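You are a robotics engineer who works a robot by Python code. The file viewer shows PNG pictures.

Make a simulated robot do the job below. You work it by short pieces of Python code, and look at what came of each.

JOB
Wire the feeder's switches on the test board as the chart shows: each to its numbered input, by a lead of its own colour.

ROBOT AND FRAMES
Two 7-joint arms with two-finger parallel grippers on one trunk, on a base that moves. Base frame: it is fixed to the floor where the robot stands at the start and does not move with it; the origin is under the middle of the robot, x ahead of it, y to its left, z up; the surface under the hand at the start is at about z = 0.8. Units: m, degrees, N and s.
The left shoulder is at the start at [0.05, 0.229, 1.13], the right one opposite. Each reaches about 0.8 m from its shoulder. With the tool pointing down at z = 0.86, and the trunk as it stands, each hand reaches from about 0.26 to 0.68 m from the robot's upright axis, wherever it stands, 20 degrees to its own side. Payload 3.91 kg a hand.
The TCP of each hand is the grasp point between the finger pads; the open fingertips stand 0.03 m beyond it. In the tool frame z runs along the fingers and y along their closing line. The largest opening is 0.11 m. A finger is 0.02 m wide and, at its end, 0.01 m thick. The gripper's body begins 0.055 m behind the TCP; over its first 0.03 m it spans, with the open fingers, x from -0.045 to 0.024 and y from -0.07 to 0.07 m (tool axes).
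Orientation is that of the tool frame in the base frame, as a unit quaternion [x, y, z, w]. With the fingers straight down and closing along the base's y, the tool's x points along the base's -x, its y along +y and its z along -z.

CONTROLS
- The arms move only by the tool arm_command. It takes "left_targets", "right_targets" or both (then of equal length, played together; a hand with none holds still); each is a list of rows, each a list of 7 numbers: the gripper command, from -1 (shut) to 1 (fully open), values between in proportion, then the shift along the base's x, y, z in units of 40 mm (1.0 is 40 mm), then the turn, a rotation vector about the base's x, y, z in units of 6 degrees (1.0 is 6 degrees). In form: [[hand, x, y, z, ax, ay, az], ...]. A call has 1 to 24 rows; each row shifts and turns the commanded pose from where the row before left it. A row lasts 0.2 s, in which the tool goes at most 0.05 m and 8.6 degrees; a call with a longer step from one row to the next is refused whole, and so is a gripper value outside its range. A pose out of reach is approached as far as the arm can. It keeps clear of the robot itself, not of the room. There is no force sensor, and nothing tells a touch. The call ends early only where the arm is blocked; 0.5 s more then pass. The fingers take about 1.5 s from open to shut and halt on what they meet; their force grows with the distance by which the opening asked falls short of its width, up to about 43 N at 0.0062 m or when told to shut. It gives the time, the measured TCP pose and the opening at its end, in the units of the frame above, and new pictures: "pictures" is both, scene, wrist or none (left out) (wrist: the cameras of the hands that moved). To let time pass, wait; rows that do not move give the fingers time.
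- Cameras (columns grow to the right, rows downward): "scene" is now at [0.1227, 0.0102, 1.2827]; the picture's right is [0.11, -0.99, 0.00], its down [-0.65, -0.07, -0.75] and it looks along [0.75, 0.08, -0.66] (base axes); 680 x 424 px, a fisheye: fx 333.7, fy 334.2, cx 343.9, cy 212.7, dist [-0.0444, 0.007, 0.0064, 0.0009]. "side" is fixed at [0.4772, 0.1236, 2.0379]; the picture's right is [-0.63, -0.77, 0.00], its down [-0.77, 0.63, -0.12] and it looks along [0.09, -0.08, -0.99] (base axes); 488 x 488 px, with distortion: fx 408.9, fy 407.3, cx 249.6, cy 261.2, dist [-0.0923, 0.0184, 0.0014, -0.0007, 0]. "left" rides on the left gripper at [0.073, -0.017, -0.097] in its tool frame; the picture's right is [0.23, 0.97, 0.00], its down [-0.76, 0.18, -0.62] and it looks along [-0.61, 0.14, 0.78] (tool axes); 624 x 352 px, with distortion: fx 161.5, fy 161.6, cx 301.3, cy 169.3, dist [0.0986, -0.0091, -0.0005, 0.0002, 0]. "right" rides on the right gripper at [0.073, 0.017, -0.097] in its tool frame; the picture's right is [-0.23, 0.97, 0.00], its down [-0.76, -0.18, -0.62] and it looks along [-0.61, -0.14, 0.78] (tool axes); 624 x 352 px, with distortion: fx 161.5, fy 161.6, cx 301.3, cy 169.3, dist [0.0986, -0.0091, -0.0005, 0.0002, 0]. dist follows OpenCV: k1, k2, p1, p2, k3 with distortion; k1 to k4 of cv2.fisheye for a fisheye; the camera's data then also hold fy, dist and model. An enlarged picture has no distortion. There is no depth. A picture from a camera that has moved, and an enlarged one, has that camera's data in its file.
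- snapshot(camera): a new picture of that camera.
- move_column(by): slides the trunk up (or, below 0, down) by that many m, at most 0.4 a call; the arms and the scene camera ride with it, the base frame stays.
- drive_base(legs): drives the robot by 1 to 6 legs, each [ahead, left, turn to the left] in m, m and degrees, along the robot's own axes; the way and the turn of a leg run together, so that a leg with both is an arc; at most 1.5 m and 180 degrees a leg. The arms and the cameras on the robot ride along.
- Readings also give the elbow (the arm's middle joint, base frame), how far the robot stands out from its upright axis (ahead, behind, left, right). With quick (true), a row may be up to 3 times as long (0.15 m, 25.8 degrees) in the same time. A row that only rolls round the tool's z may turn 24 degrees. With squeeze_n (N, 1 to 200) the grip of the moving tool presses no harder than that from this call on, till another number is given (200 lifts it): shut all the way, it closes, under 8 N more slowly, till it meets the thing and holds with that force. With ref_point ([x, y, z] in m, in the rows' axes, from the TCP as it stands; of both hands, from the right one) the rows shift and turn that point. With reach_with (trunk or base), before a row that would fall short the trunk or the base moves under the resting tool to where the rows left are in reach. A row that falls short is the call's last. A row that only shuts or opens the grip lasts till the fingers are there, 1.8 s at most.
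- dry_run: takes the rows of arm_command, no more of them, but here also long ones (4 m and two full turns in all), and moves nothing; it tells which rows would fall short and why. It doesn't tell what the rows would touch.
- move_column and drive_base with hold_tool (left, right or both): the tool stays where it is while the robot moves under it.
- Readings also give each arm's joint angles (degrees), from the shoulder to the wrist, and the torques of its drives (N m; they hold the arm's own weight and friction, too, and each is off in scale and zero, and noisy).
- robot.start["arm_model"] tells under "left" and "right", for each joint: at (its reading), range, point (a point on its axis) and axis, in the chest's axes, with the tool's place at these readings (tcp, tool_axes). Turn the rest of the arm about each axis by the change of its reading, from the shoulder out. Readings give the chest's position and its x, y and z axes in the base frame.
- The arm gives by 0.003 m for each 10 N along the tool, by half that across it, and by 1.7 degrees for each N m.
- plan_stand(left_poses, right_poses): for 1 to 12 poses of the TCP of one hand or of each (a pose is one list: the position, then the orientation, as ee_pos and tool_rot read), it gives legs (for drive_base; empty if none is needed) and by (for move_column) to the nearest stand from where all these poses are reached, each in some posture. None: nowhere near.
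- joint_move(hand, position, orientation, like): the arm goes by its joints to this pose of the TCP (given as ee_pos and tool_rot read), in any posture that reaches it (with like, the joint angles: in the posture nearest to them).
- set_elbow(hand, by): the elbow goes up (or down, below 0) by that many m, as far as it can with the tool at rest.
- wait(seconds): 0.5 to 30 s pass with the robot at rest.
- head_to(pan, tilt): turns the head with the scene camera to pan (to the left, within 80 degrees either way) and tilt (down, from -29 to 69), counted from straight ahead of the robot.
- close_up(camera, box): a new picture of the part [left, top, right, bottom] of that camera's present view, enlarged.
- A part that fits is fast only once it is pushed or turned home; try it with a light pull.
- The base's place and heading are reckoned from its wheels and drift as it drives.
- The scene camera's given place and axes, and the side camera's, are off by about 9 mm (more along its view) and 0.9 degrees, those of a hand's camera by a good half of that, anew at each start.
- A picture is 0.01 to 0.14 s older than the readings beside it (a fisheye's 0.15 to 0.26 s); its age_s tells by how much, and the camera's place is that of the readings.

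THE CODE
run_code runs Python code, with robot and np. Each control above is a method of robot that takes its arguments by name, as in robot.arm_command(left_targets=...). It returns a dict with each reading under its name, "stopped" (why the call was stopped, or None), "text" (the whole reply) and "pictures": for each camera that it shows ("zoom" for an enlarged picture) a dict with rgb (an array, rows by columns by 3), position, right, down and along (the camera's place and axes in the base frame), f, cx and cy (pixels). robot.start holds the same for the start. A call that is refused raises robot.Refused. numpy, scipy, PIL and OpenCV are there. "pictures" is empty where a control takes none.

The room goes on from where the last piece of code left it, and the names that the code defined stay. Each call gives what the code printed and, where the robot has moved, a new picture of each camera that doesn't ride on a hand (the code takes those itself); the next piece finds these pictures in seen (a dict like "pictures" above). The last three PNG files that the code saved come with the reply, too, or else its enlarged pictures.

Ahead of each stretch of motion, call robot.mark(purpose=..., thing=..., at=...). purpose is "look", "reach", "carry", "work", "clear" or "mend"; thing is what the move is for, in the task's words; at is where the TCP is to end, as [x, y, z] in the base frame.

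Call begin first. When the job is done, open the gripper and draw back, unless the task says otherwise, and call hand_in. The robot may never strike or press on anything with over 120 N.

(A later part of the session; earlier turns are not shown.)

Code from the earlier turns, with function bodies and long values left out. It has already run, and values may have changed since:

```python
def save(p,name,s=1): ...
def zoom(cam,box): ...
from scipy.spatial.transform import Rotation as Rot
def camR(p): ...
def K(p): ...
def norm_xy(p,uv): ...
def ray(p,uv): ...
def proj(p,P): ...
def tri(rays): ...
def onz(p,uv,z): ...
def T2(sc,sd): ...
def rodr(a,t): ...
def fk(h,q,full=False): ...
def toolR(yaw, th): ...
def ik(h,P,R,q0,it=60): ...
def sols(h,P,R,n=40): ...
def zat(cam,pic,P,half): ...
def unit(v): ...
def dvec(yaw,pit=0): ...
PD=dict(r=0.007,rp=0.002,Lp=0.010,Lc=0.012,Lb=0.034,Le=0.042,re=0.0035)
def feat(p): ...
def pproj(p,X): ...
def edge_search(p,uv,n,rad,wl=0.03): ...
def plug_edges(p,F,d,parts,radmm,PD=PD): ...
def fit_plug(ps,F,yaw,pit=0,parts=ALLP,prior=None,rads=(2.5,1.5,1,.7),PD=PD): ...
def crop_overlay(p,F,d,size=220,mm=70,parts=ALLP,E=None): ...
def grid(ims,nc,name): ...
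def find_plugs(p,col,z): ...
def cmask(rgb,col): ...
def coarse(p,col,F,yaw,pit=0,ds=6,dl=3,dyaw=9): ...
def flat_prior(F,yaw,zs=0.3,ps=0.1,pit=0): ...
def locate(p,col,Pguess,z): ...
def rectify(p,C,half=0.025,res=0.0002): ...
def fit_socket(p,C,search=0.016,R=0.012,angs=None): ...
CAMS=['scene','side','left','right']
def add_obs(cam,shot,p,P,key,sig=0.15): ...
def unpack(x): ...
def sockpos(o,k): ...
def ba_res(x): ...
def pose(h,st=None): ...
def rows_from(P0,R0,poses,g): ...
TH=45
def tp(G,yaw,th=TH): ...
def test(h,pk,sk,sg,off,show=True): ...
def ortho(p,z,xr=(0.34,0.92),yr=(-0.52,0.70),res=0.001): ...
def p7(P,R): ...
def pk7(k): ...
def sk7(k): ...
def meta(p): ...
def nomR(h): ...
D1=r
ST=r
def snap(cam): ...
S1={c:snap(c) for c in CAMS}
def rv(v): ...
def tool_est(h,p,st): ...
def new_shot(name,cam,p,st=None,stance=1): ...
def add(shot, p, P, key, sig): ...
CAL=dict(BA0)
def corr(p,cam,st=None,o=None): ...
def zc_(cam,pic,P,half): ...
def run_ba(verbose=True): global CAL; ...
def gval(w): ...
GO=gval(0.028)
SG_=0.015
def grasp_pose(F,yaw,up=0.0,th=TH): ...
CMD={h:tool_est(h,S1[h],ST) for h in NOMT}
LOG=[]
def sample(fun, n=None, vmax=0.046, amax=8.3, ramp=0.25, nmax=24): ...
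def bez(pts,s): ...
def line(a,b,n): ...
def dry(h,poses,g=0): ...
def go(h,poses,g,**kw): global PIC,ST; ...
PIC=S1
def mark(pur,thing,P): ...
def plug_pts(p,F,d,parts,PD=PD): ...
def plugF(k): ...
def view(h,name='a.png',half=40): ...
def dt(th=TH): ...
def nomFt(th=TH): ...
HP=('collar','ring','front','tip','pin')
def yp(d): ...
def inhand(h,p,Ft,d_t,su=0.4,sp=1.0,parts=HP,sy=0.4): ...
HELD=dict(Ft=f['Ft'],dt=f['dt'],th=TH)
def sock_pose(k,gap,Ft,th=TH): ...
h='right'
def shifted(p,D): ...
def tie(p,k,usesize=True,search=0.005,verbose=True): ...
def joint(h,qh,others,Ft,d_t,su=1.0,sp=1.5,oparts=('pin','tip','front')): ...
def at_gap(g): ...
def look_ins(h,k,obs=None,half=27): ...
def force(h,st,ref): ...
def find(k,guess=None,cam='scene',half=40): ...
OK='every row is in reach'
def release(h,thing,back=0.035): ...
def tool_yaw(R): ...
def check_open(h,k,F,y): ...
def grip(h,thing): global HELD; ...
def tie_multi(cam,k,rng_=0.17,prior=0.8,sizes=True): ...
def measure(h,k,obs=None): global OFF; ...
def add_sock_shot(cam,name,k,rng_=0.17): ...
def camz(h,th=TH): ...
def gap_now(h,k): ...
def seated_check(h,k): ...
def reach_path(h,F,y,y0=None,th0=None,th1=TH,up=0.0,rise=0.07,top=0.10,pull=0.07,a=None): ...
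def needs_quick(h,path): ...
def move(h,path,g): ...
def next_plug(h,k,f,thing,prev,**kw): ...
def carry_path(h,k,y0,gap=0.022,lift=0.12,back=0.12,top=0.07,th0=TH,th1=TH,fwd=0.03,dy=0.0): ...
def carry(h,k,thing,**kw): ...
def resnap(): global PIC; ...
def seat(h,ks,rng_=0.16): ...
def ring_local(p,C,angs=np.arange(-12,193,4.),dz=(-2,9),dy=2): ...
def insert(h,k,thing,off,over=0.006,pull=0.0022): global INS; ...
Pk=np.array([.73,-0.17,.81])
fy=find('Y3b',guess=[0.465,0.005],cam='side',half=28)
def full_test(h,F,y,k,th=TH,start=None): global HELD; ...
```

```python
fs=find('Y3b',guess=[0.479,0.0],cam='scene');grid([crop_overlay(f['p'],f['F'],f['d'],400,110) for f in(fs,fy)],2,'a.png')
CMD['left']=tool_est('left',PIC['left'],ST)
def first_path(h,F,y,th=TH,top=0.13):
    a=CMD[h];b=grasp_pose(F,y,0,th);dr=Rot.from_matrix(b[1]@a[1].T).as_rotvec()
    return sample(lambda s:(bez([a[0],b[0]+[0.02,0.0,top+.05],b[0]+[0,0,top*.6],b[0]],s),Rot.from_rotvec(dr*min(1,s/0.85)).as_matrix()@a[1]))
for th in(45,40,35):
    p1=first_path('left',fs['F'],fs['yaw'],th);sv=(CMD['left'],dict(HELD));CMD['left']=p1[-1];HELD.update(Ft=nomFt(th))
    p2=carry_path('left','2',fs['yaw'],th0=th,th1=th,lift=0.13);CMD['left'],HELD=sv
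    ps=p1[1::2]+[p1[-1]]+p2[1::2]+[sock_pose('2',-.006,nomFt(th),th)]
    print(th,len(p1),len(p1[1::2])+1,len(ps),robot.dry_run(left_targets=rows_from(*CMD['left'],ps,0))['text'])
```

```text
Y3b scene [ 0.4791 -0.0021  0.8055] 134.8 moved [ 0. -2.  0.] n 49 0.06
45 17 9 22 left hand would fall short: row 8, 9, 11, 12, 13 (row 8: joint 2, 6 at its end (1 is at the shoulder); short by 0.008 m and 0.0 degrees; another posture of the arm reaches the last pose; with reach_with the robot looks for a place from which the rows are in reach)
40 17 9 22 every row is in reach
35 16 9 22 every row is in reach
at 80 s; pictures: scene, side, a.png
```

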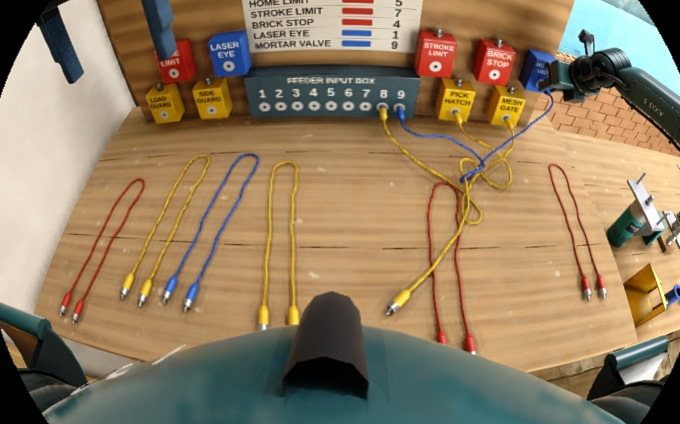

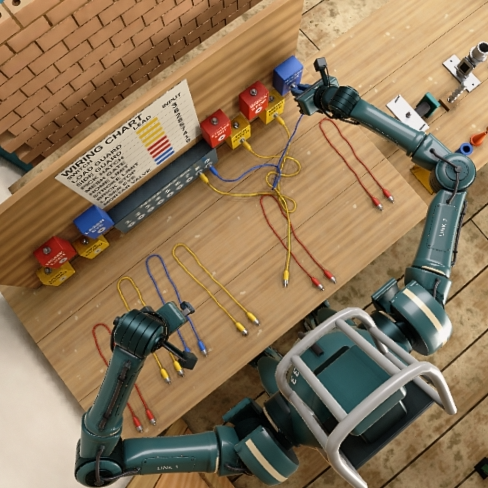

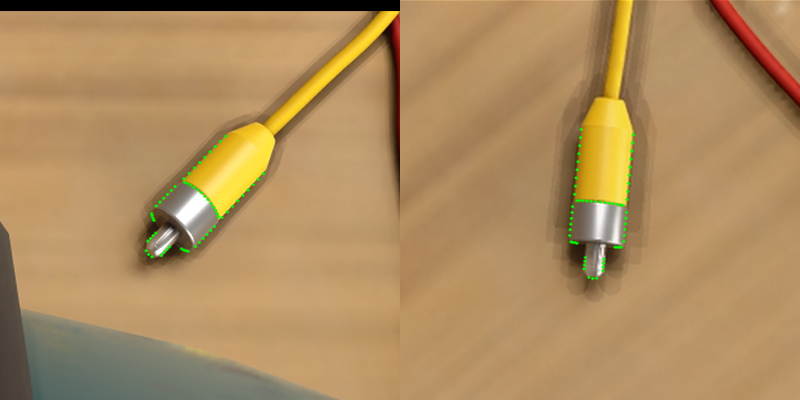

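```python
Pq=np.array([.58,-0.65,.88])
za=zc_('scene',corr(PIC['scene'],'scene'),Pq,55);save(za,'a.png')
zs=zc_('side',corr(PIC['side'],'side'),Pq,50);save(zs,'b.png',1.5)
```

```text
at 80 s; pictures: a.png, b.png
```

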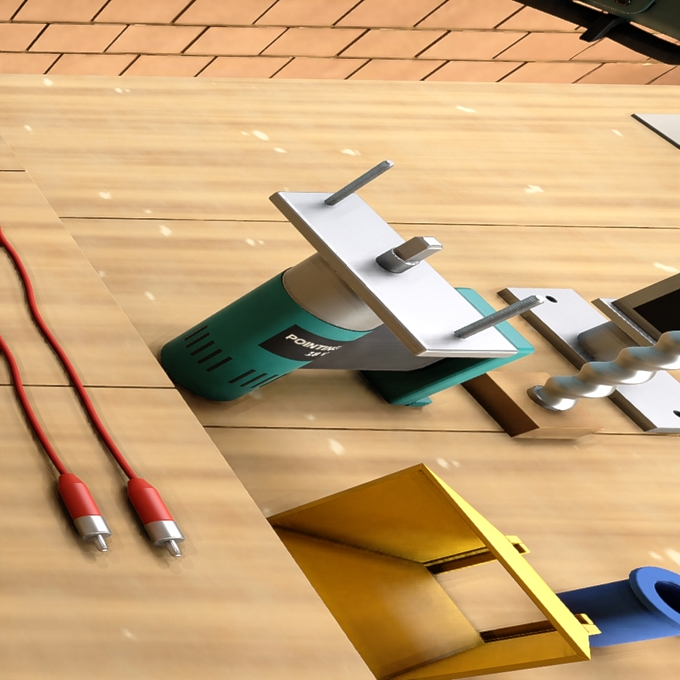

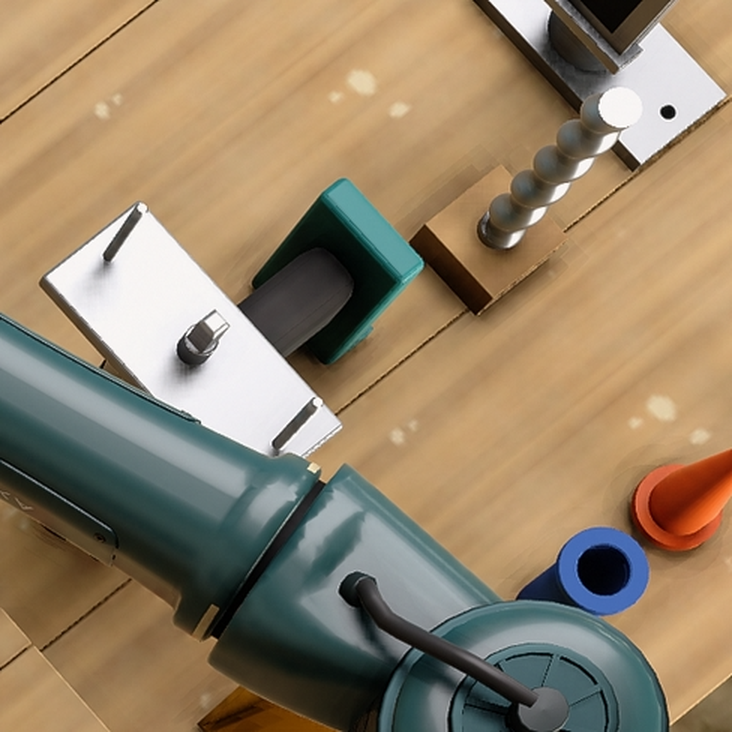

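```python
for a_,b_ in(((389,162),(142,207)),((537,299),(317,402)),((270,195),(41,281)),((517,352),(342,428))):
    print(tri([ray(za,a_),ray(zs,np.array(b_)/1.5)]))
print(ST['right_elbow'])
fr=find('R3a',cam='scene');fr2=find('R3b',cam='scene')
def hand_pts(P,R):
    pts=[(x,y,z) for x in(-.045,.03) for y in(-.07,0,.07) for z in(-.055,-.12)]+[(x,y,z) for x in(-.06,.06) for y in(-.06,.06) for z in(-.14,-.25)]+[(.1,0,-.1),(0,0,.03)]
    return P+np.array(pts)@R.T
a=CMD['right'];b=(a[0]-0.035*a[1][:,2],a[1])
pr_=reach_path('right',fr['F'],fr['yaw'],a=b,up=0.05,rise=0.0,top=0.10)
for P,R in pr_[::2]:
    X=hand_pts(P,R);m=X[:,1]<-0.52;print(np.round(P,3),round(tool_yaw(R)),'ymin %.3f'%X[:,1].min(),'zmin beyond -0.52:',X[m,2].min() if m.any() else None)
print(dry('right',pr_))
```

```text
(array([ 0.6917, -0.6027,  0.9204]), [np.float64(0.0004109907495175525), np.float64(0.000410990749517695)])
(array([ 0.5795, -0.6029,  0.9191]), [np.float64(0.000335708579251685), np.float64(0.0003357085792515355)])
(array([ 0.7027, -0.5739,  0.8762]), [np.float64(0.000783291282894186), np.float64(0.0007832912828941981)])
(array([ 0.5673, -0.6286,  0.8806]), [np.float64(0.00044538447532510345), np.float64(0.00044538447532510426)])
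[0.4301, -0.4128, 1.154]
R3a scene [ 0.4743 -0.3766  0.8056] 177.5 moved [-0.  1.  0.] n 55 0.1
R3b scene [ 0.4719 -0.4204  0.8056] 177.0 moved [0. 0. 0.] n 51 0.1
[ 0.829 -0.358  1.006] 1 ymin -0.430 zmin beyond -0.52: None
[ 0.813 -0.362  1.006] 11 ymin -0.461 zmin beyond -0.52: None
[ 0.778 -0.37   1.003] 28 ymin -0.526 zmin beyond -0.52: 1.1375035215184073
[ 0.734 -0.378  0.999] 46 ymin -0.578 zmin beyond -0.52: 1.0552367276997994
[ 0.689 -0.384  0.993] 65 ymin -0.608 zmin beyond -0.52: 1.0490748534117085
[ 0.646 -0.389  0.985] 83 ymin -0.614 zmin beyond -0.52: 1.0413613575093348
[ 0.607 -0.392  0.975] 101 ymin -0.619 zmin beyond -0.52: 1.0285187742441493
[ 0.574 -0.392  0.964] 120 ymin -0.612 zmin beyond -0.52: 1.0174091029571068
[ 0.548 -0.39   0.951] 138 ymin -0.581 zmin beyond -0.52: 1.007656138548981
[ 0.529 -0.385  0.935] 156 ymin -0.529 zmin beyond -0.52: 1.0694272174108836
[ 0.518 -0.379  0.917] 174 ymin -0.463 zmin beyond -0.52: None
[ 0.511 -0.378  0.884] 177 ymin -0.453 zmin beyond -0.52: None
every row is in reach
at 80 s; pictures: scene, side, 575_zoom.png, 576_zoom.png
```

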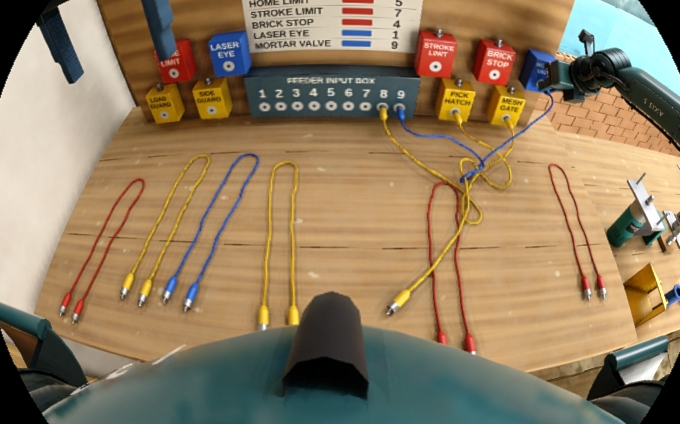

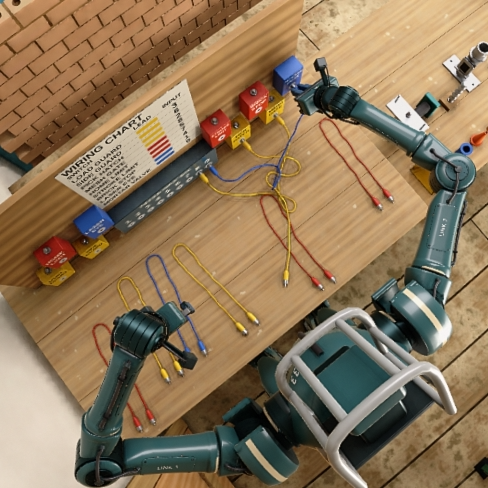

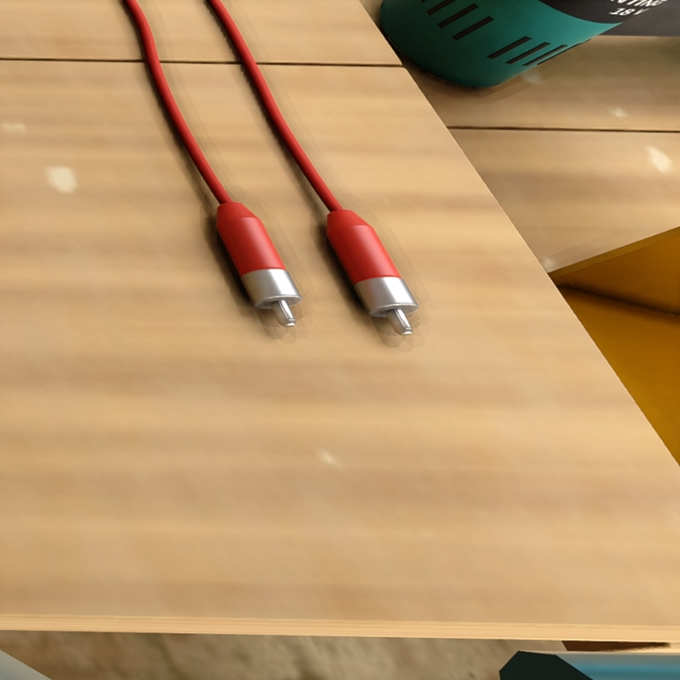

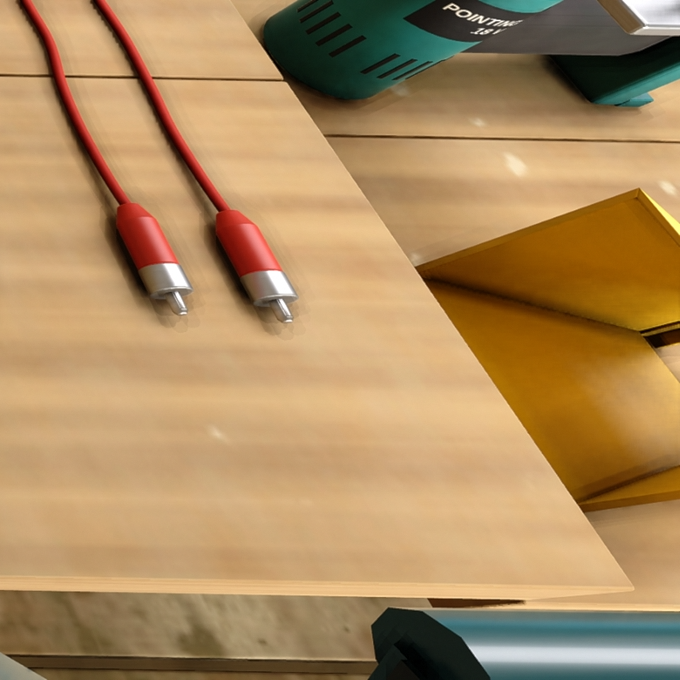

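```python
def upg(th): return 0.0096*np.sin(np.radians(th))-0.0055
def grasp_pose(F,yaw,up=0.0,th=TH): return tp(np.array(F)-SG_*dvec(yaw)+[0,0,upg(th)+up],yaw,th)
def nomFt(th=TH): d,u=dt(th);return np.array([0,0,.03])+SG_*d-upg(th)*u
def go2(paths,gs):
    global ST,PIC
    n=max(len(p) for p in paths.values());kw={};q=False
    for hh,p in paths.items():
        q|=needs_quick(hh,p);g=gs[hh] if hasattr(gs[hh],'__len__') else [gs[hh]]*len(p)
        p=p+[p[-1]]*(n-len(p));g=list(g)+[g[-1]]*(n-len(g));kw[hh+'_targets']=rows_from(*CMD[hh],p,g)
    t=robot.dry_run(**kw)['text']
    if t!=OK: print(t);return None
    r=robot.arm_command(**kw,**({'quick':True} if q else {}));ST=r;PIC={c:snap(c) for c in CAMS}
    for hh,p in paths.items():
        e=tool_est(hh,PIC[hh],ST);CMD[hh]=e if r['stopped'] else p[-1];LOG.append((hh,p[-1],e,{k:v for k,v in r.items() if k!='pictures'}))
        print(hh,r['stopped'],'t',r['clock'],'tcp',e[0],'err',np.round((e[0]-p[-1][0])*1000,1),np.round(np.degrees(Rot.from_matrix(e[1]@p[-1][1].T).as_rotvec()),2),np.round(r[hh+'_joint angles']).astype(int).tolist(),r['chest position'])
    return r
release('right','mortar valve plug')
h='left';es=[l for l in [tool_est('left',S1['left'],D1),tool_est('left',PIC['left'],ST)]];print(es[0][0],es[1][0]);CMD[h]=((es[0][0]+es[1][0])/2,es[1][1])
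Fy,yy=fs['F'],fs['yaw'];a=CMD[h];b=grasp_pose(Fy,yy,0.025,40);dr=Rot.from_matrix(b[1]@a[1].T).as_rotvec()
pl_=sample(lambda s:(bez([a[0],b[0]+[0.02,0.0,.16],b[0]+[0,0,.05],b[0]],s),Rot.from_rotvec(dr*min(1,s/0.9)).as_matrix()@a[1]),n=22)
pr_=reach_path('right',fr['F'],fr['yaw'],up=0.05,rise=0.0,top=0.10)
mark('reach','yellow lead, plug for input 2',grasp_pose(Fy,yy,0,40)[0])
r=go2({'left':pl_,'right':pr_},{'left':list(np.interp(np.arange(1,23),[0,15],[1,GO])),'right':GO})
save(PIC['left'],'a.png',1.6)
```

```text
right t=81.7 rows=4 tcp=[ 0.8288 -0.3581  1.0053] err=[-1.7 -0.4 -0.8] rot=[-0.17 -0.36  0.06] w=0.0277 q=[104, 64, -107, 83, -102, 44, 26] chest=[0.2011, 0.071, 1.1276]
[0.56   0.2813 1.1857] [0.561  0.2818 1.1862]
left None t 87.0 tcp [ 0.5031 -0.027   0.8543] err [-0.1 -0.5  0.1] [-0.03 -0.01  0.07] [85, -22, -112, 60, 119, -103, 36] [0.201, 0.071, 1.1274]
right None t 87.0 tcp [ 0.5102 -0.3785  0.8773] err [-0.3 -0.3 -0.8] [0.22 0.22 0.31] [95, 70, -118, 88, -73, 110, -162] [0.201, 0.071, 1.1274]
at 87 s; pictures: scene, side, a.png
```

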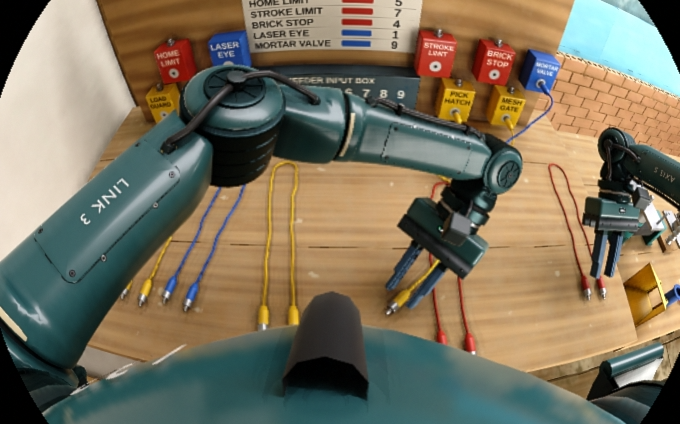

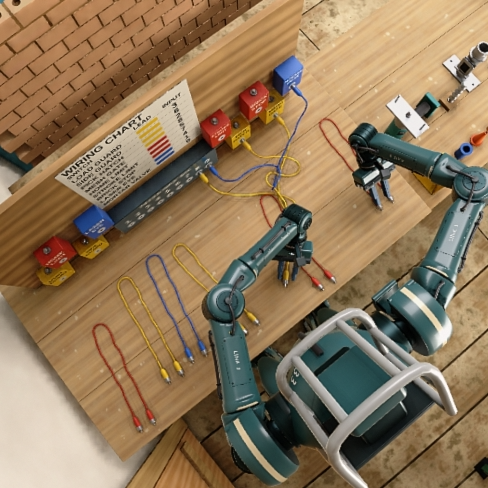

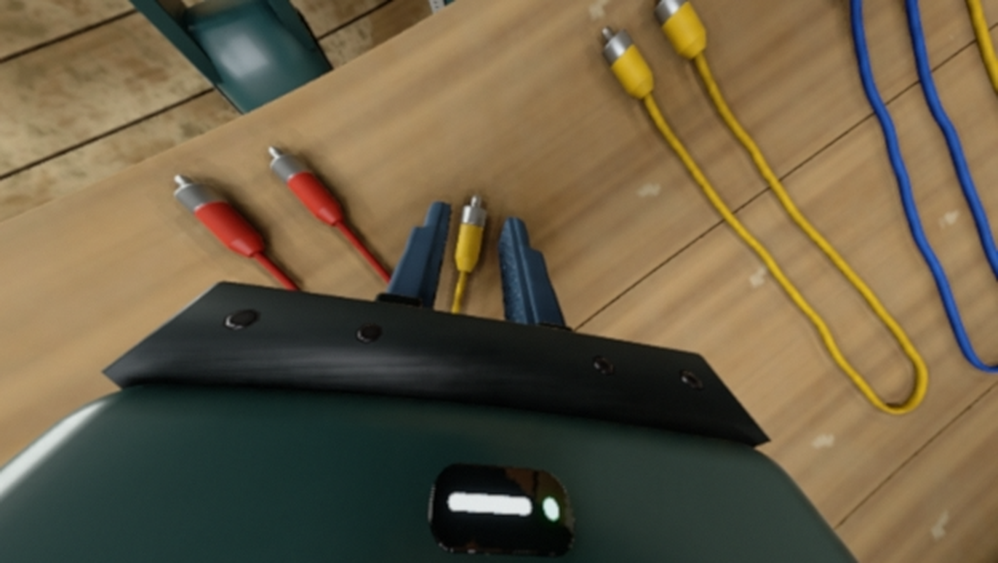

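```python
h='left';pc=corr(PIC[h],h);new_shot('4left',h,PIC[h],ST);ims=[]
for k,src in(('Y3b',fy),('Y2b',None),('R2a',None),('R2b',None)):
    f0=src or find(k,cam='side',half=28);key=k+'_4';CAL['pl'][key]=(f0['F']-PD['Lc']*f0['d'])[:2]*1000
    add('0side',f0['p'],f0['F']-PD['Lc']*f0['d'],('p',key),0.2)
    p=zc_(h,pc,f0['F']-0.012*f0['d'],34);F1,y1,s=coarse(p,k[0],f0['F'],f0['yaw'],ds=5,dl=5,dyaw=3)
    f=fit_plug([p],F1,y1,prior=flat_prior(F1,y1),rads=(1.5,1,.7,.5));print(k,np.round((f['F']-f0['F'])*1000,1),round(f['yaw']-f0['yaw'],1),f['n']);ims.append(crop_overlay(p,f['F'],f['d'],300,65))
    if f['n']>40: add('4left',p,f['F']-PD['Lc']*f['d'],('p',key),0.2)
grid(ims,4,'a.png');run_ba()
```

```text
Y3b [-0.5 -0.4  0.6] 0.3 62
Y2b side [0.4413 0.1357 0.8055] 184.6 moved [-0.  0.  0.] n 58 0.09
Y2b [-0.5 -0.6  0. ] -0.4 61
R2a side [ 0.4017 -0.0766  0.8055] 183.0 moved [-0.  1.  0.] n 54 0.1
R2a [-0.3 -0.5  0.3] 0.5 57
R2b side [ 0.3948 -0.1198  0.8055] 183.3 moved [-10.   1.   0.] n 53 0.08
R2b [-0.3 -0.7  0.4] 0.9 55
scene [ 2.48 -7.48  1.76  0.04  0.01 -0.91  0.02] [0.56 0.7  0.9  0.06 0.05 0.05 0.08]
side [ 3.85 -3.12 20.21 -0.33 -0.63 -0.31  0.04] [0.74 0.76 1.84 0.04 0.03 0.05 0.12]
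left [ 2.68  3.23  3.72 -0.17  0.13  0.11  0.03] [0.15 0.29 0.71 0.06 0.05 0.04 0.08]
right [-2.85  5.47 -6.66  0.29 -0.09 -0.2  -0.01] [0.14 0.28 0.74 0.05 0.04 0.04 0.07]
{'zt': (805.6, 0.85), 'bx': (896.82, 0.5), 'byaw': (-0.14, 0.05), 'y5': (97.69, 0.38), 'pitch': (36.03, 0.04), 'zl': (848.36, 0.89), 'zu': (958.41, 0.82)}
st [ 0.6802  1.5853 -0.0854] pad [ 9.5936 55.4839 29.8247] cost 77.11132846077446 185
0left [ 0.24  0.32 -0.73 -0.02 -0.01 -0.01] [0.08 0.12 0.07 0.09 0.1  0.1  0.09 0.13 0.49 0.3  0.12 0.24 0.02 0.15 0.02 0.07 0.16]
0right [-0.08  0.05  0.19  0.04  0.01  0.02] [0.16 0.11 0.12 0.07 0.13 0.04 0.54 0.19 0.13 0.25 0.12 0.16 0.04 0.04 0.08 0.11 0.1  0.03 0.07]
1scene [ 0.3   0.3   0.11 -0.   -0.04  0.02] [0.08 0.01 0.15 0.08 0.09 0.12 0.09 0.1  0.11 0.13 0.06 0.11 0.06 0.06 0.03 0.03 0.01 0.02 0.02 0.06 0.07 0.11 0.03 0.02 0.02 0.06 0.03 0.03 0.1 ]
1left [ 0.27  0.37  0.39  0.02 -0.    0.03] [0.13 0.11 0.11 0.06 0.17 0.05 0.15 0.05 0.16 0.11 0.09 0.09 0.02 0.01 0.08 0.08]
1right [-0.33  0.45 -0.35 -0.03  0.01 -0.03] [0.05 0.07 0.05 0.11 0.13 0.08 0.15 0.02 0.05 0.11 0.01 0.04 0.07 0.02]
2right [-0.03 -1.03  0.26 -0.02  0.   -0.01] [0.02 0.32 0.1  0.14 0.23 0.16]
3right [-0.53 -0.3   0.35 -0.01  0.01  0.03] [0.04 0.04 0.03 0.03 0.08 0.07 0.02]
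4left [ 0.31  0.27 -0.04  0.02 -0.01 -0.01] [0.09 0.07 0.01 0.08]
at 87 s; pictures: a.png
```

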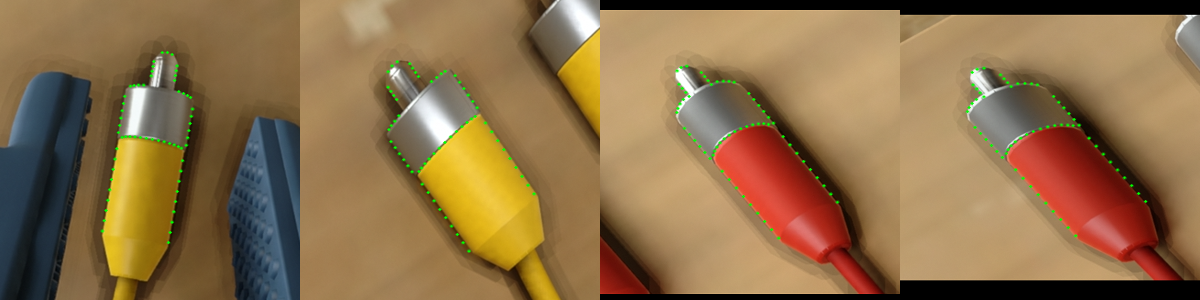

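```python
gp=grasp_pose(Fy,yy,0,40);mark('reach','yellow lead, plug for input 2',gp[0])
go(h,line(CMD[h],gp,3),GO);f=check_open(h,'Y3b',Fy,yy)
ALONG=float((CMD[h][1].T@(f['F']-LOG[-1][2][0])-nomFt(40))@dt(40)[0])
if f['n']>30 and grip(h,'') and carry(h,'2','yellow lead to input 2',lift=0.13,top=0.08): measure(h,'2')
```

```text
left t=88.1 rows=3 tcp=[ 0.5031 -0.0268  0.8299] err=[-0.2 -0.4  0.7] rot=[-0.05  0.05  0.03] w=0.0287 q=[82, -23, -113, 57, 117, -102, 34] chest=[0.201, 0.071, 1.1274]
plug vs fingers: along 1.3 side -0.7 up -0.2 dyaw 0.2 n 43
left t=88.8 rows=1 tcp=[ 0.5032 -0.0267  0.8299] err=[-0.  -0.3  0.7] rot=[-0.05  0.04  0.03] w=0.0128 q=[82, -23, -113, 57, 117, -102, 34] chest=[0.201, 0.071, 1.1274]
in hand: along -0.12 side 0.23 up 0.32  dyaw -0.1 dpit 0.8  n 43 med 0.08
held up vs nominal 0.05
every row is in reach 24
left t=94.2 rows=24 tcp=[0.839  0.2053 0.8716] err=[-0.7 -0.9 -0.4] rot=[ 0.17 -0.18  0.24] w=0.0128 q=[98, 23, -124, 81, 56, -45, -97] chest=[0.2007, 0.0712, 1.1305]
left tie [('1', np.float64(12.15), 1.0, 0.15), ('2', np.float64(12.16), 1.0, 0.04), ('3', np.float64(12.13), 1.0, 0.06), ('4', np.float64(12.15), 1.0, 0.07), ('5', np.float64(12.16), 1.0, 0.13), ('6', np.float64(12.1), 1.0, 0.26), ('SIDE', np.float64(12.29), 1.0, 0.27)] D [ 0.91 -0.02 -0.67] sd [0.05 0.05 0.09]
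in hand: along -0.04 side -0.08 up -0.16  dyaw -0.0 dpit 0.2  n 36 med 0.06
offset hand only [-21.71  -0.51  -1.01] yaw -0.0 pit 1.2
at 94 s; pictures: scene, side, b.png, a.png
```

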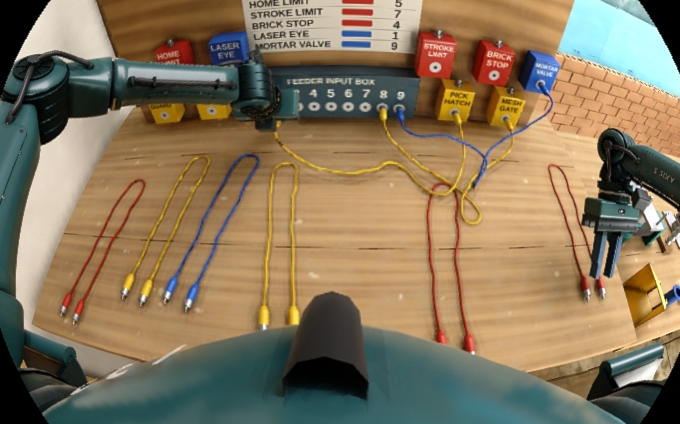

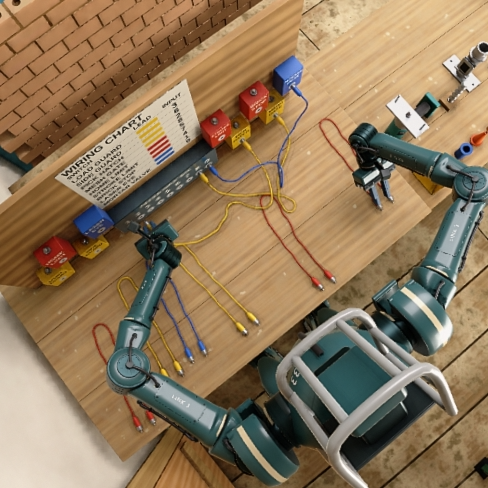

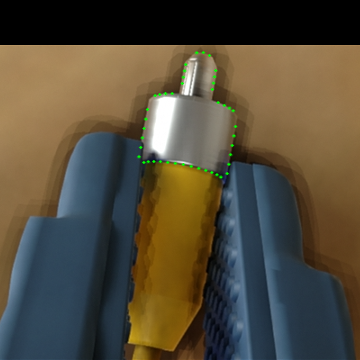

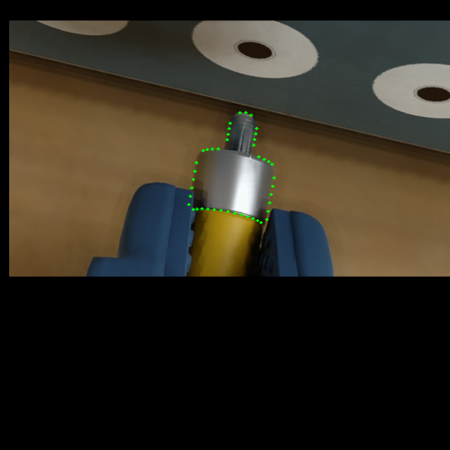

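```python
zt0=CAL['zt'];add_sock_shot(h,'5left','2');run_ba(False);print(CAL['left'],CAL['zt'],CAL['zl'],CAL['bx'],CAL['byaw'],CAL['sh']['5left'])
HELD['Ft']=HELD['Ft']+dt(40)[1]*(CAL['zt']-zt0)/1000
o1=OFF.copy();measure(h,'2')
if np.linalg.norm(OFF-o1)<0.001:
    ok=insert(h,'2','plug the yellow lead into input 2',OFF);seated_check(h,'2')
    f2b=find('Y2b',cam='side',half=28)
```

```text
left tie [('1', np.float64(12.15), 1.0, 0.15), ('2', np.float64(12.16), 1.0, 0.04), ('3', np.float64(12.13), 1.0, 0.05), ('4', np.float64(12.15), 1.0, 0.07), ('5', np.float64(12.16), 1.0, 0.13), ('6', np.float64(12.1), 1.0, 0.26), ('SIDE', np.float64(12.29), 1.0, 0.27)] D [ 0.91 -0.02 -0.67] sd [0.05 0.05 0.09]
[ 2.6134  3.1828  3.6121 -0.1738  0.1568  0.1177  0.0085] 806.0276343738923 848.8445441642132 896.39591912173 -0.10860545662288314 [ 0.4361  0.099  -0.3369 -0.0076 -0.0047 -0.0544]
left tie [('1', np.float64(12.04), 1.0, 0.11), ('2', np.float64(12.07), 1.0, 0.03), ('3', np.float64(12.05), 1.0, 0.04), ('4', np.float64(12.06), 1.0, 0.06), ('5', np.float64(12.08), 1.0, 0.08), ('6', np.float64(12.02), 1.0, 0.17), ('SIDE', np.float64(12.17), 1.0, 0.19)] D [ 0.45 -0.02 -0.4 ] sd [0.05 0.05 0.09]
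in hand: along -0.02 side -0.04 up -0.19  dyaw -0.0 dpit 0.0  n 36 med 0.06
offset hand only [-21.7   -0.49  -0.99] yaw -0.0 pit 1.2
left t=95.6 rows=6 tcp=[0.862  0.2057 0.8733] err=[-5.4 -1.   0.4] rot=[0.1  0.75 0.15] w=0.0128 q=[96, 20, -123, 74, 62, -43, -105] chest=[0.2002, 0.071, 1.1303]
force [15.1 -1.7 -1. ]
gap -0.08 side 0.20 slip -0.04 ring R 12.06 inl 1.00 n 20
left t=96.3 rows=2 tcp=[0.8611 0.2057 0.8725] err=[ 1.9 -1.  -0.4] rot=[0.1  0.05 0.02] w=0.0128 q=[96, 21, -123, 75, 60, -43, -103] chest=[0.2024, 0.0703, 1.1309]
force [-0.  -1.   0.8]
gap -0.04 side 0.20 slip -0.04 ring R 12.05 inl 1.00 n 20
HOLDS
left tie [('1', np.float64(12.07), 1.0, 0.12), ('3', np.float64(12.11), 1.0, 0.04), ('4', np.float64(12.11), 1.0, 0.03), ('5', np.float64(12.15), 1.0, 0.09)] D [ 0.38  0.07 -0.47] sd [0.07 0.08 0.15]
held plug minus socket [ 0.21 -0.2  -0.36]
Y2b side [0.441  0.1354 0.8061] 184.7 moved [-0.  0.  0.] n 60 0.08
at 96 s; pictures: scene, side, a.png
```

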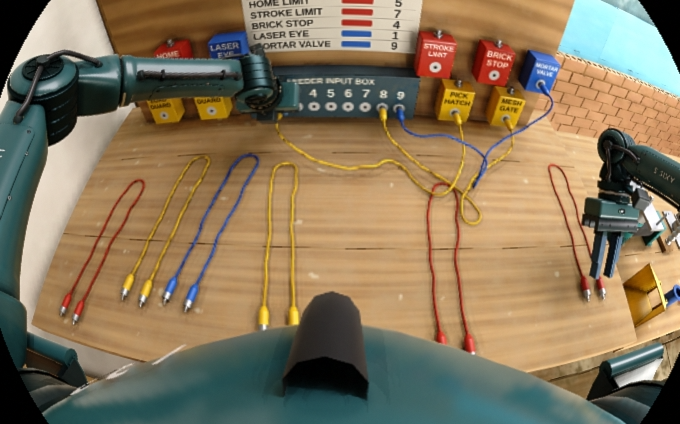

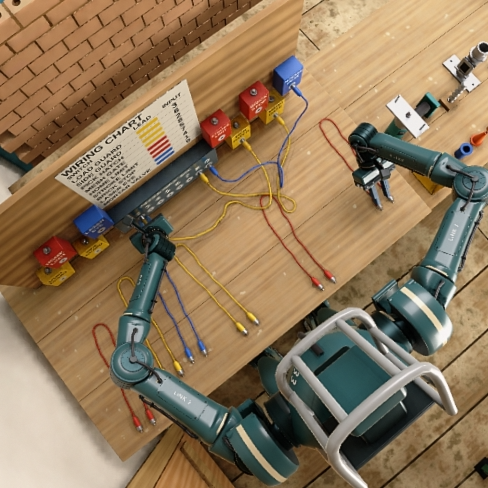

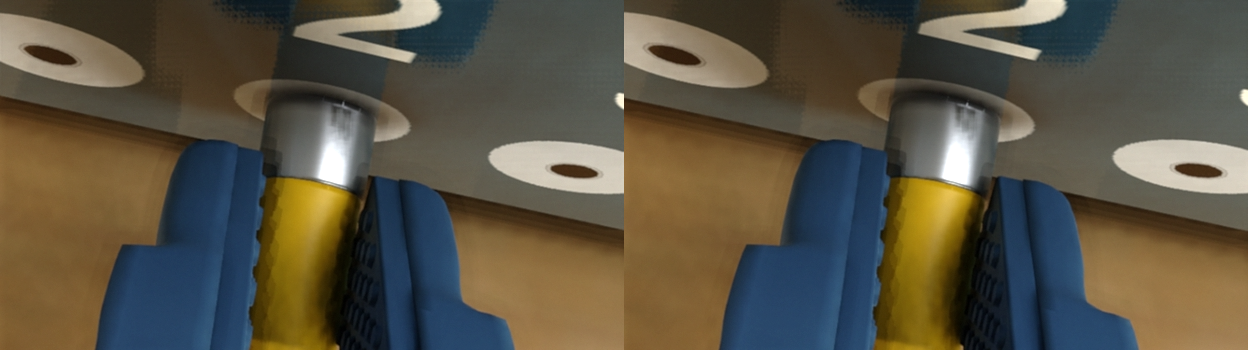

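```python
def check_open(h,k,F,y):
    global ALONG
    pc=corr(PIC[h],h);P,R=pc['_tool'];p=zc_(h,pc,P+R@[0,0,.03],34);th=np.degrees(np.arccos(-CMD[h][1][2,2]))
    F1,y1,s=coarse(p,k[0],F,y,ds=4,dl=4,dyaw=3);f=fit_plug([p],F1,y1,prior=flat_prior(F1,y1),parts=HP,rads=(1.5,1,.7,.5))
    Ft=R.T@(f['F']-P);d,u=dt(th);D=(Ft-nomFt(th))*1000;ALONG=D@d/1000
    print('plug vs fingers: along %.1f side %.1f up %.1f dyaw %.1f n %d'%(D@d,D[1],D@u,(f['yaw']-tool_yaw(R)+180)%360-180,f['n']))
    save(p,'a.png',1.0);return f
f2a=find('Y2a',cam='side',half=28)
print(full_test(h,f2a['F'],f2a['yaw'],'SIDE'))
f=next_plug(h,'Y2a',f2a,'yellow lead, plug for the side guard','input 2 plug',rise=0.10,top=0.12)
```

```text
Y2a side [0.4387 0.18   0.8061] 184.0 moved [-0.  0.  0.] n 61 0.09
('every row is in reach', 9, 23)
every row is in reach 24
left t=97.8 rows=4 tcp=[0.8356 0.2061 0.8987] err=[-1.1 -0.6 -1. ] rot=[ 0.07  0.01 -0.  ] w=0.028 q=[101, 24, -122, 84, 59, -47, -100] chest=[0.2008, 0.0705, 1.1311]
left t=103.1 rows=24 tcp=[0.475  0.1812 0.8303] err=[ 0.2 -1.4  1.8] rot=[ 0.05 -0.02 -0.15] w=0.028 q=[91, 28, -123, 103, 129, -74, 61] chest=[0.2007, 0.0705, 1.1307]
plug vs fingers: along 1.3 side 1.1 up -1.5 dyaw -0.0 n 41
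at 103 s; pictures: scene, side, a.png
```

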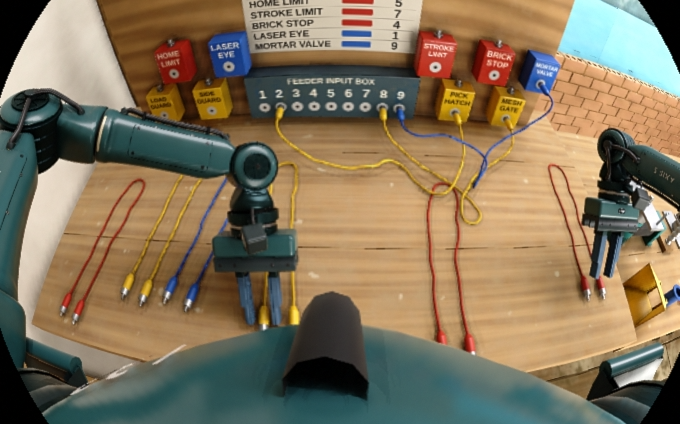

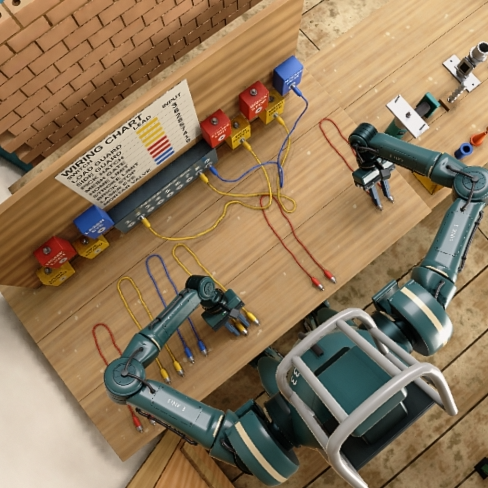

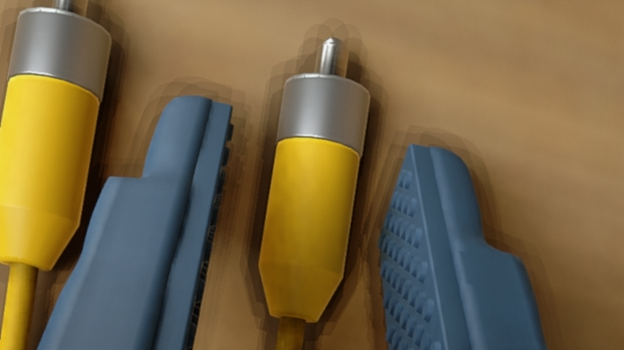

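```python
def grip(h,thing=''):
    global HELD
    e0=LOG[-1][2][0][2]-CMD[h][0][2];dz=-0.7*e0 if abs(e0)>0.001 else 0.0
    if dz:
        b=(CMD[h][0]+[0,0,dz],CMD[h][1]);go(h,[b,b],[GO,-1])
    else: go(h,[CMD[h]],-1)
    w=ST[h+'_gripper_width'];th=np.degrees(np.arccos(-CMD[h][1][2,2]))
    pc=corr(PIC[h],h);P,R=pc['_tool'];p=zc_(h,pc,P+R@[0,0,.03],30)
    zt=CMD[h][0][2]+0.72*(e0+P[2]-CMD[h][0][2])/2;Ft=nomFt(th);Ft=Ft+dt(th)[1]*(CAL['zt']/1000-(zt+(R@Ft)[2]))+dt(th)[0]*ALONG
    f=inhand(h,p,Ft,dt(th)[0],su=.3);HELD=dict(Ft=f['Ft'],dt=f['dt'],th=th,yaw=tool_yaw(CMD[h][1])%360)
    print('held up vs nominal %.2f'%((f['Ft']-nomFt(th))@dt(th)[1]*1000))
    return 0.0113<w<0.0145 and f['n']>=25
if grip(h) and carry(h,'SIDE','yellow lead to the side guard',lift=0.13,top=0.08): measure(h,'SIDE')
```

```text
left t=104.1 rows=2 tcp=[0.4751 0.1806 0.8288] err=[ 0.3 -2.   1.4] rot=[-0.03 -0.17 -0.15] w=0.0124 q=[91, 28, -123, 103, 129, -74, 61] chest=[0.2007, 0.0703, 1.1307]
in hand: along 0.24 side 0.13 up 0.06  dyaw -0.3 dpit 0.1  n 39 med 0.05
held up vs nominal 0.22
every row is in reach 24
left t=109.3 rows=24 tcp=[0.8367 0.3672 0.8717] err=[-0.5 -0.9  0.6] rot=[0.15 0.12 0.15] w=0.0124 q=[98, 45, -125, 86, 48, -34, -107] chest=[0.2013, 0.0705, 1.1274]
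left tie [('1', np.float64(12.02), 1.0, 0.09), ('SIDE', np.float64(12.09), 1.0, 0.01), ('LOAD', np.float64(12.09), 1.0, 0.08)] D [ 0.32 -0.5   0.74] sd [0.08 0.06 0.12]
in hand: along -0.31 side -0.55 up -0.01  dyaw 1.3 dpit 0.6  n 36 med 0.04
offset hand only [-22.49  -0.52   1.28] yaw 1.1 pit 0.6
at 109 s; pictures: scene, side, a.png
```

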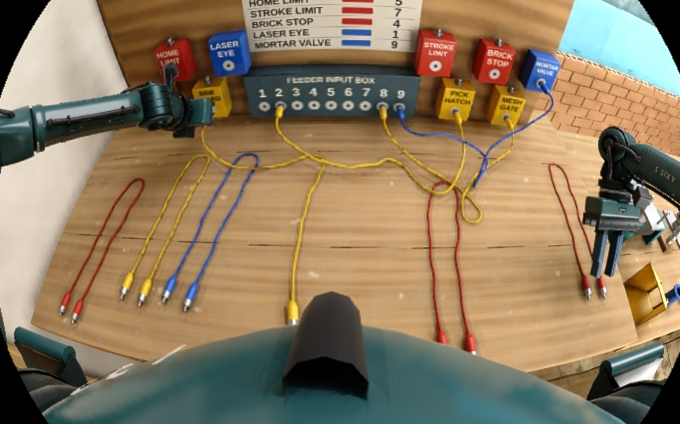

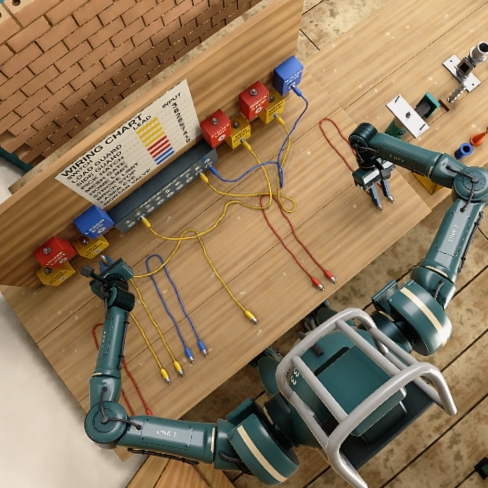

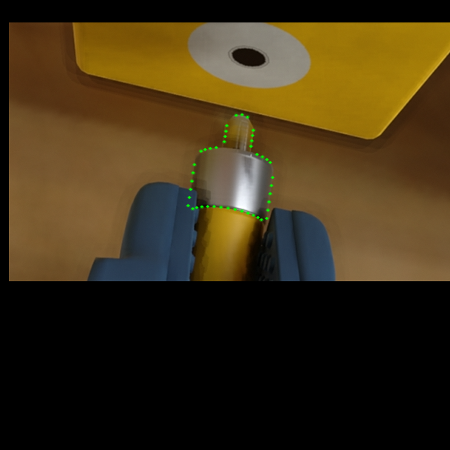

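```python
ok=insert(h,'SIDE','plug the yellow lead into the side guard',OFF-[0,0,0.0002]);seated_check(h,'SIDE')
f2b=find('Y2b',cam='side',half=28);print(full_test(h,f2b['F'],f2b['yaw'],'6'))
save(zc_('scene',corr(PIC['scene'],'scene'),np.array([.74,0.2,.8]),85),'b.png',1.2)
```

```text
left t=111.0 rows=6 tcp=[0.86   0.3671 0.8717] err=[-5.7 -1.4  1.6] rot=[ 0.01  0.47 -0.05] w=0.0124 q=[95, 42, -123, 78, 54, -31, -114] chest=[0.2006, 0.0703, 1.1297]
force [ 8.8  2.2 -0.5]
gap 0.08 side 0.15 slip -0.01 ring R 12.11 inl 1.00 n 20
left t=111.7 rows=2 tcp=[0.8592 0.3671 0.8711] err=[ 1.8 -1.5  1. ] rot=[-0.06 -0.17 -0.09] w=0.0124 q=[95, 43, -122, 80, 52, -31, -112] chest=[0.2025, 0.0708, 1.1302]
force [-7.8  2.7  1.9]
gap 0.13 side 0.12 slip -0.00 ring R 12.10 inl 1.00 n 19
HOLDS
left tie [] D [0. 0. 0.] sd [0.8 0.8 0.8]
held plug minus socket [-0.13 -0.47  0.05]
Y2b side [0.4482 0.1364 0.806 ] 185.4 moved [7. 1. 0.] n 60 0.08
('every row is in reach', 9, 23)
at 112 s; pictures: scene, side, a.png, b.png
```

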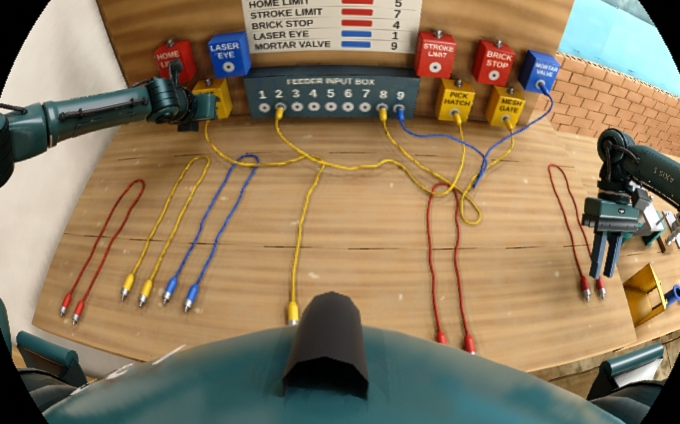

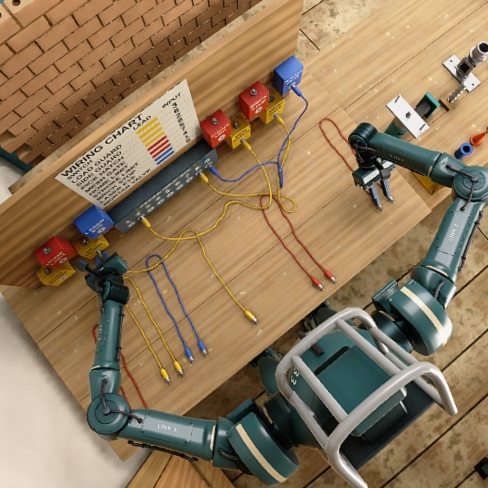

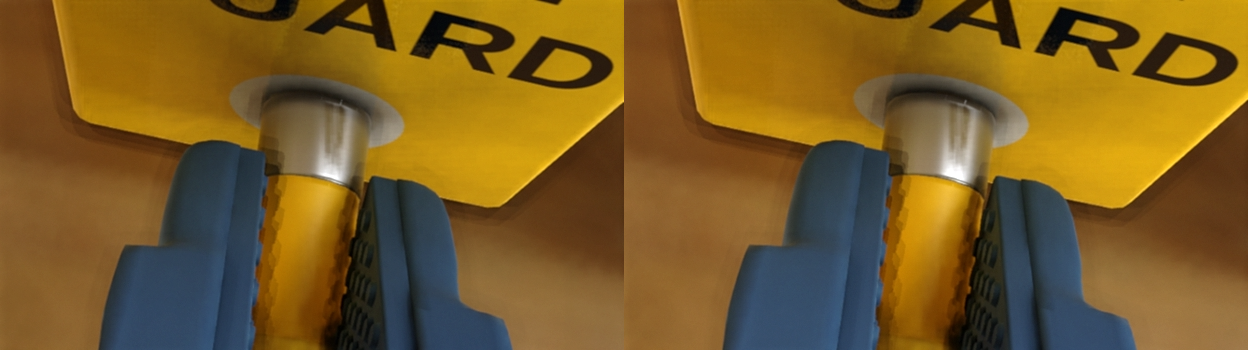

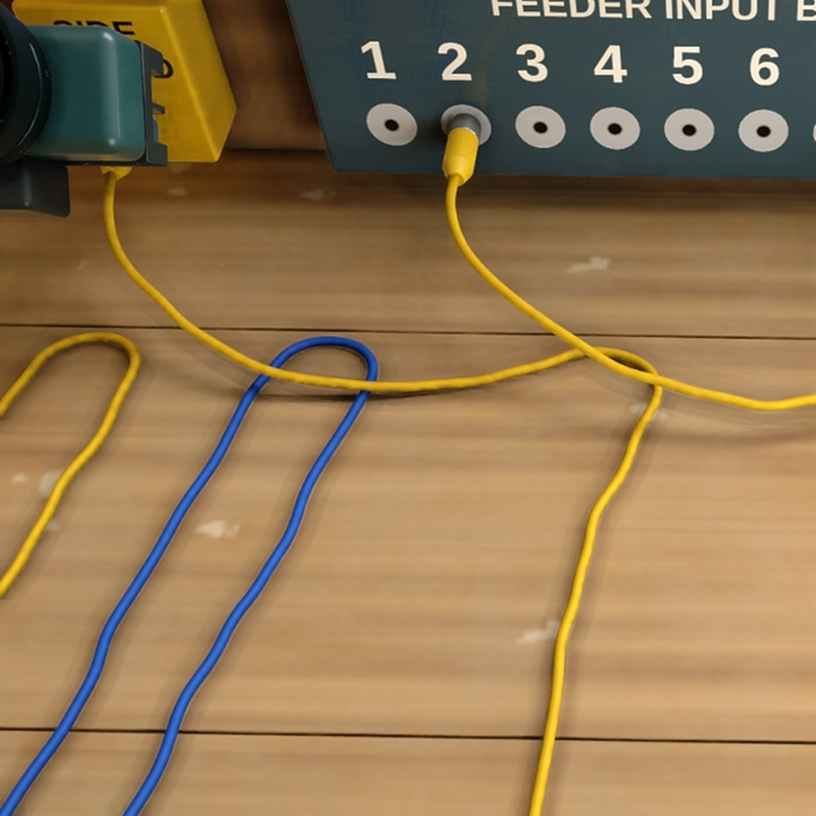

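```python
CMD[h]=(CMD[h][0]+[-0.0003,-0.0011,0.0007],CMD[h][1])
f=next_plug(h,'Y2b',f2b,'yellow lead, plug for input 6','side guard plug',rise=0.10,top=0.12)
```

```text
every row is in reach 24
left t=113.1 rows=4 tcp=[0.8306 0.3676 0.8957] err=[-1.8  0.1  0.2] rot=[ 0.01 -0.21 -0.04] w=0.0282 q=[99, 48, -122, 89, 50, -36, -110] chest=[0.2018, 0.0715, 1.1303]
left t=118.3 rows=24 tcp=[0.4844 0.1414 0.8298] err=[0.1 1.6 1.2] rot=[ 0.09  0.01 -0.08] w=0.0282 q=[90, 22, -121, 98, 132, -73, 63] chest=[0.2009, 0.0694, 1.1284]
plug vs fingers: along 1.7 side -1.1 up -1.0 dyaw -0.2 n 42
at 118 s; pictures: scene, side, a.png
```

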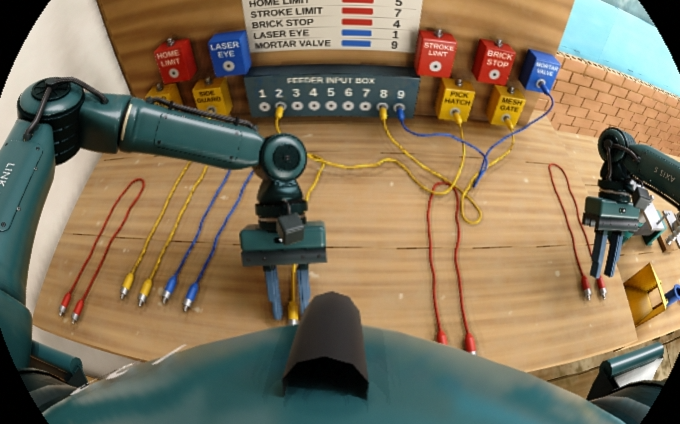

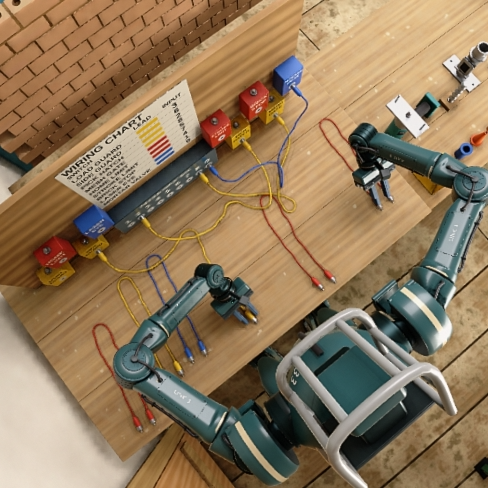

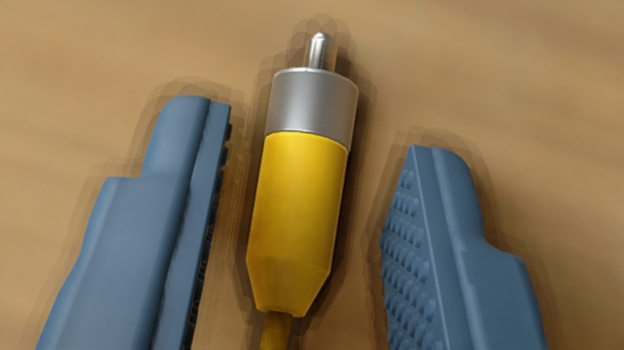

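```python
if grip(h) and carry(h,'6','yellow lead to input 6',lift=0.13,top=0.08): measure(h,'6')
```

```text
left t=119.1 rows=2 tcp=[0.4856 0.1401 0.8288] err=[1.3 0.3 1.1] rot=[ 0.07  0.03 -0.13] w=0.0123 q=[90, 22, -121, 98, 132, -73, 63] chest=[0.2009, 0.0694, 1.1284]
in hand: along 0.04 side 0.17 up 0.09  dyaw -0.5 dpit 0.4  n 39 med 0.06
held up vs nominal 0.09
every row is in reach 24
left t=124.4 rows=24 tcp=[0.8363 0.0639 0.8715] err=[-0.1  1.9  0.2] rot=[-0.07  0.21 -0.16] w=0.0124 q=[95, 1, -124, 70, 55, -50, -87] chest=[0.2008, 0.0695, 1.1288]
left tie [('3', np.float64(12.03), 1.0, 0.05), ('4', np.float64(12.03), 1.0, 0.05), ('5', np.float64(12.07), 1.0, 0.03), ('6', np.float64(12.06), 1.0, 0.02), ('7', np.float64(12.07), 1.0, 0.04)] D [ 0.48 -0.06  0.09] sd [0.09 0.05 0.13]
in hand: along -0.25 side -0.12 up 0.10  dyaw 0.5 dpit 0.5  n 35 med 0.04
offset hand only [-22.     1.86   0.33] yaw -0.2 pit 0.7
at 124 s; pictures: scene, side, a.png
```

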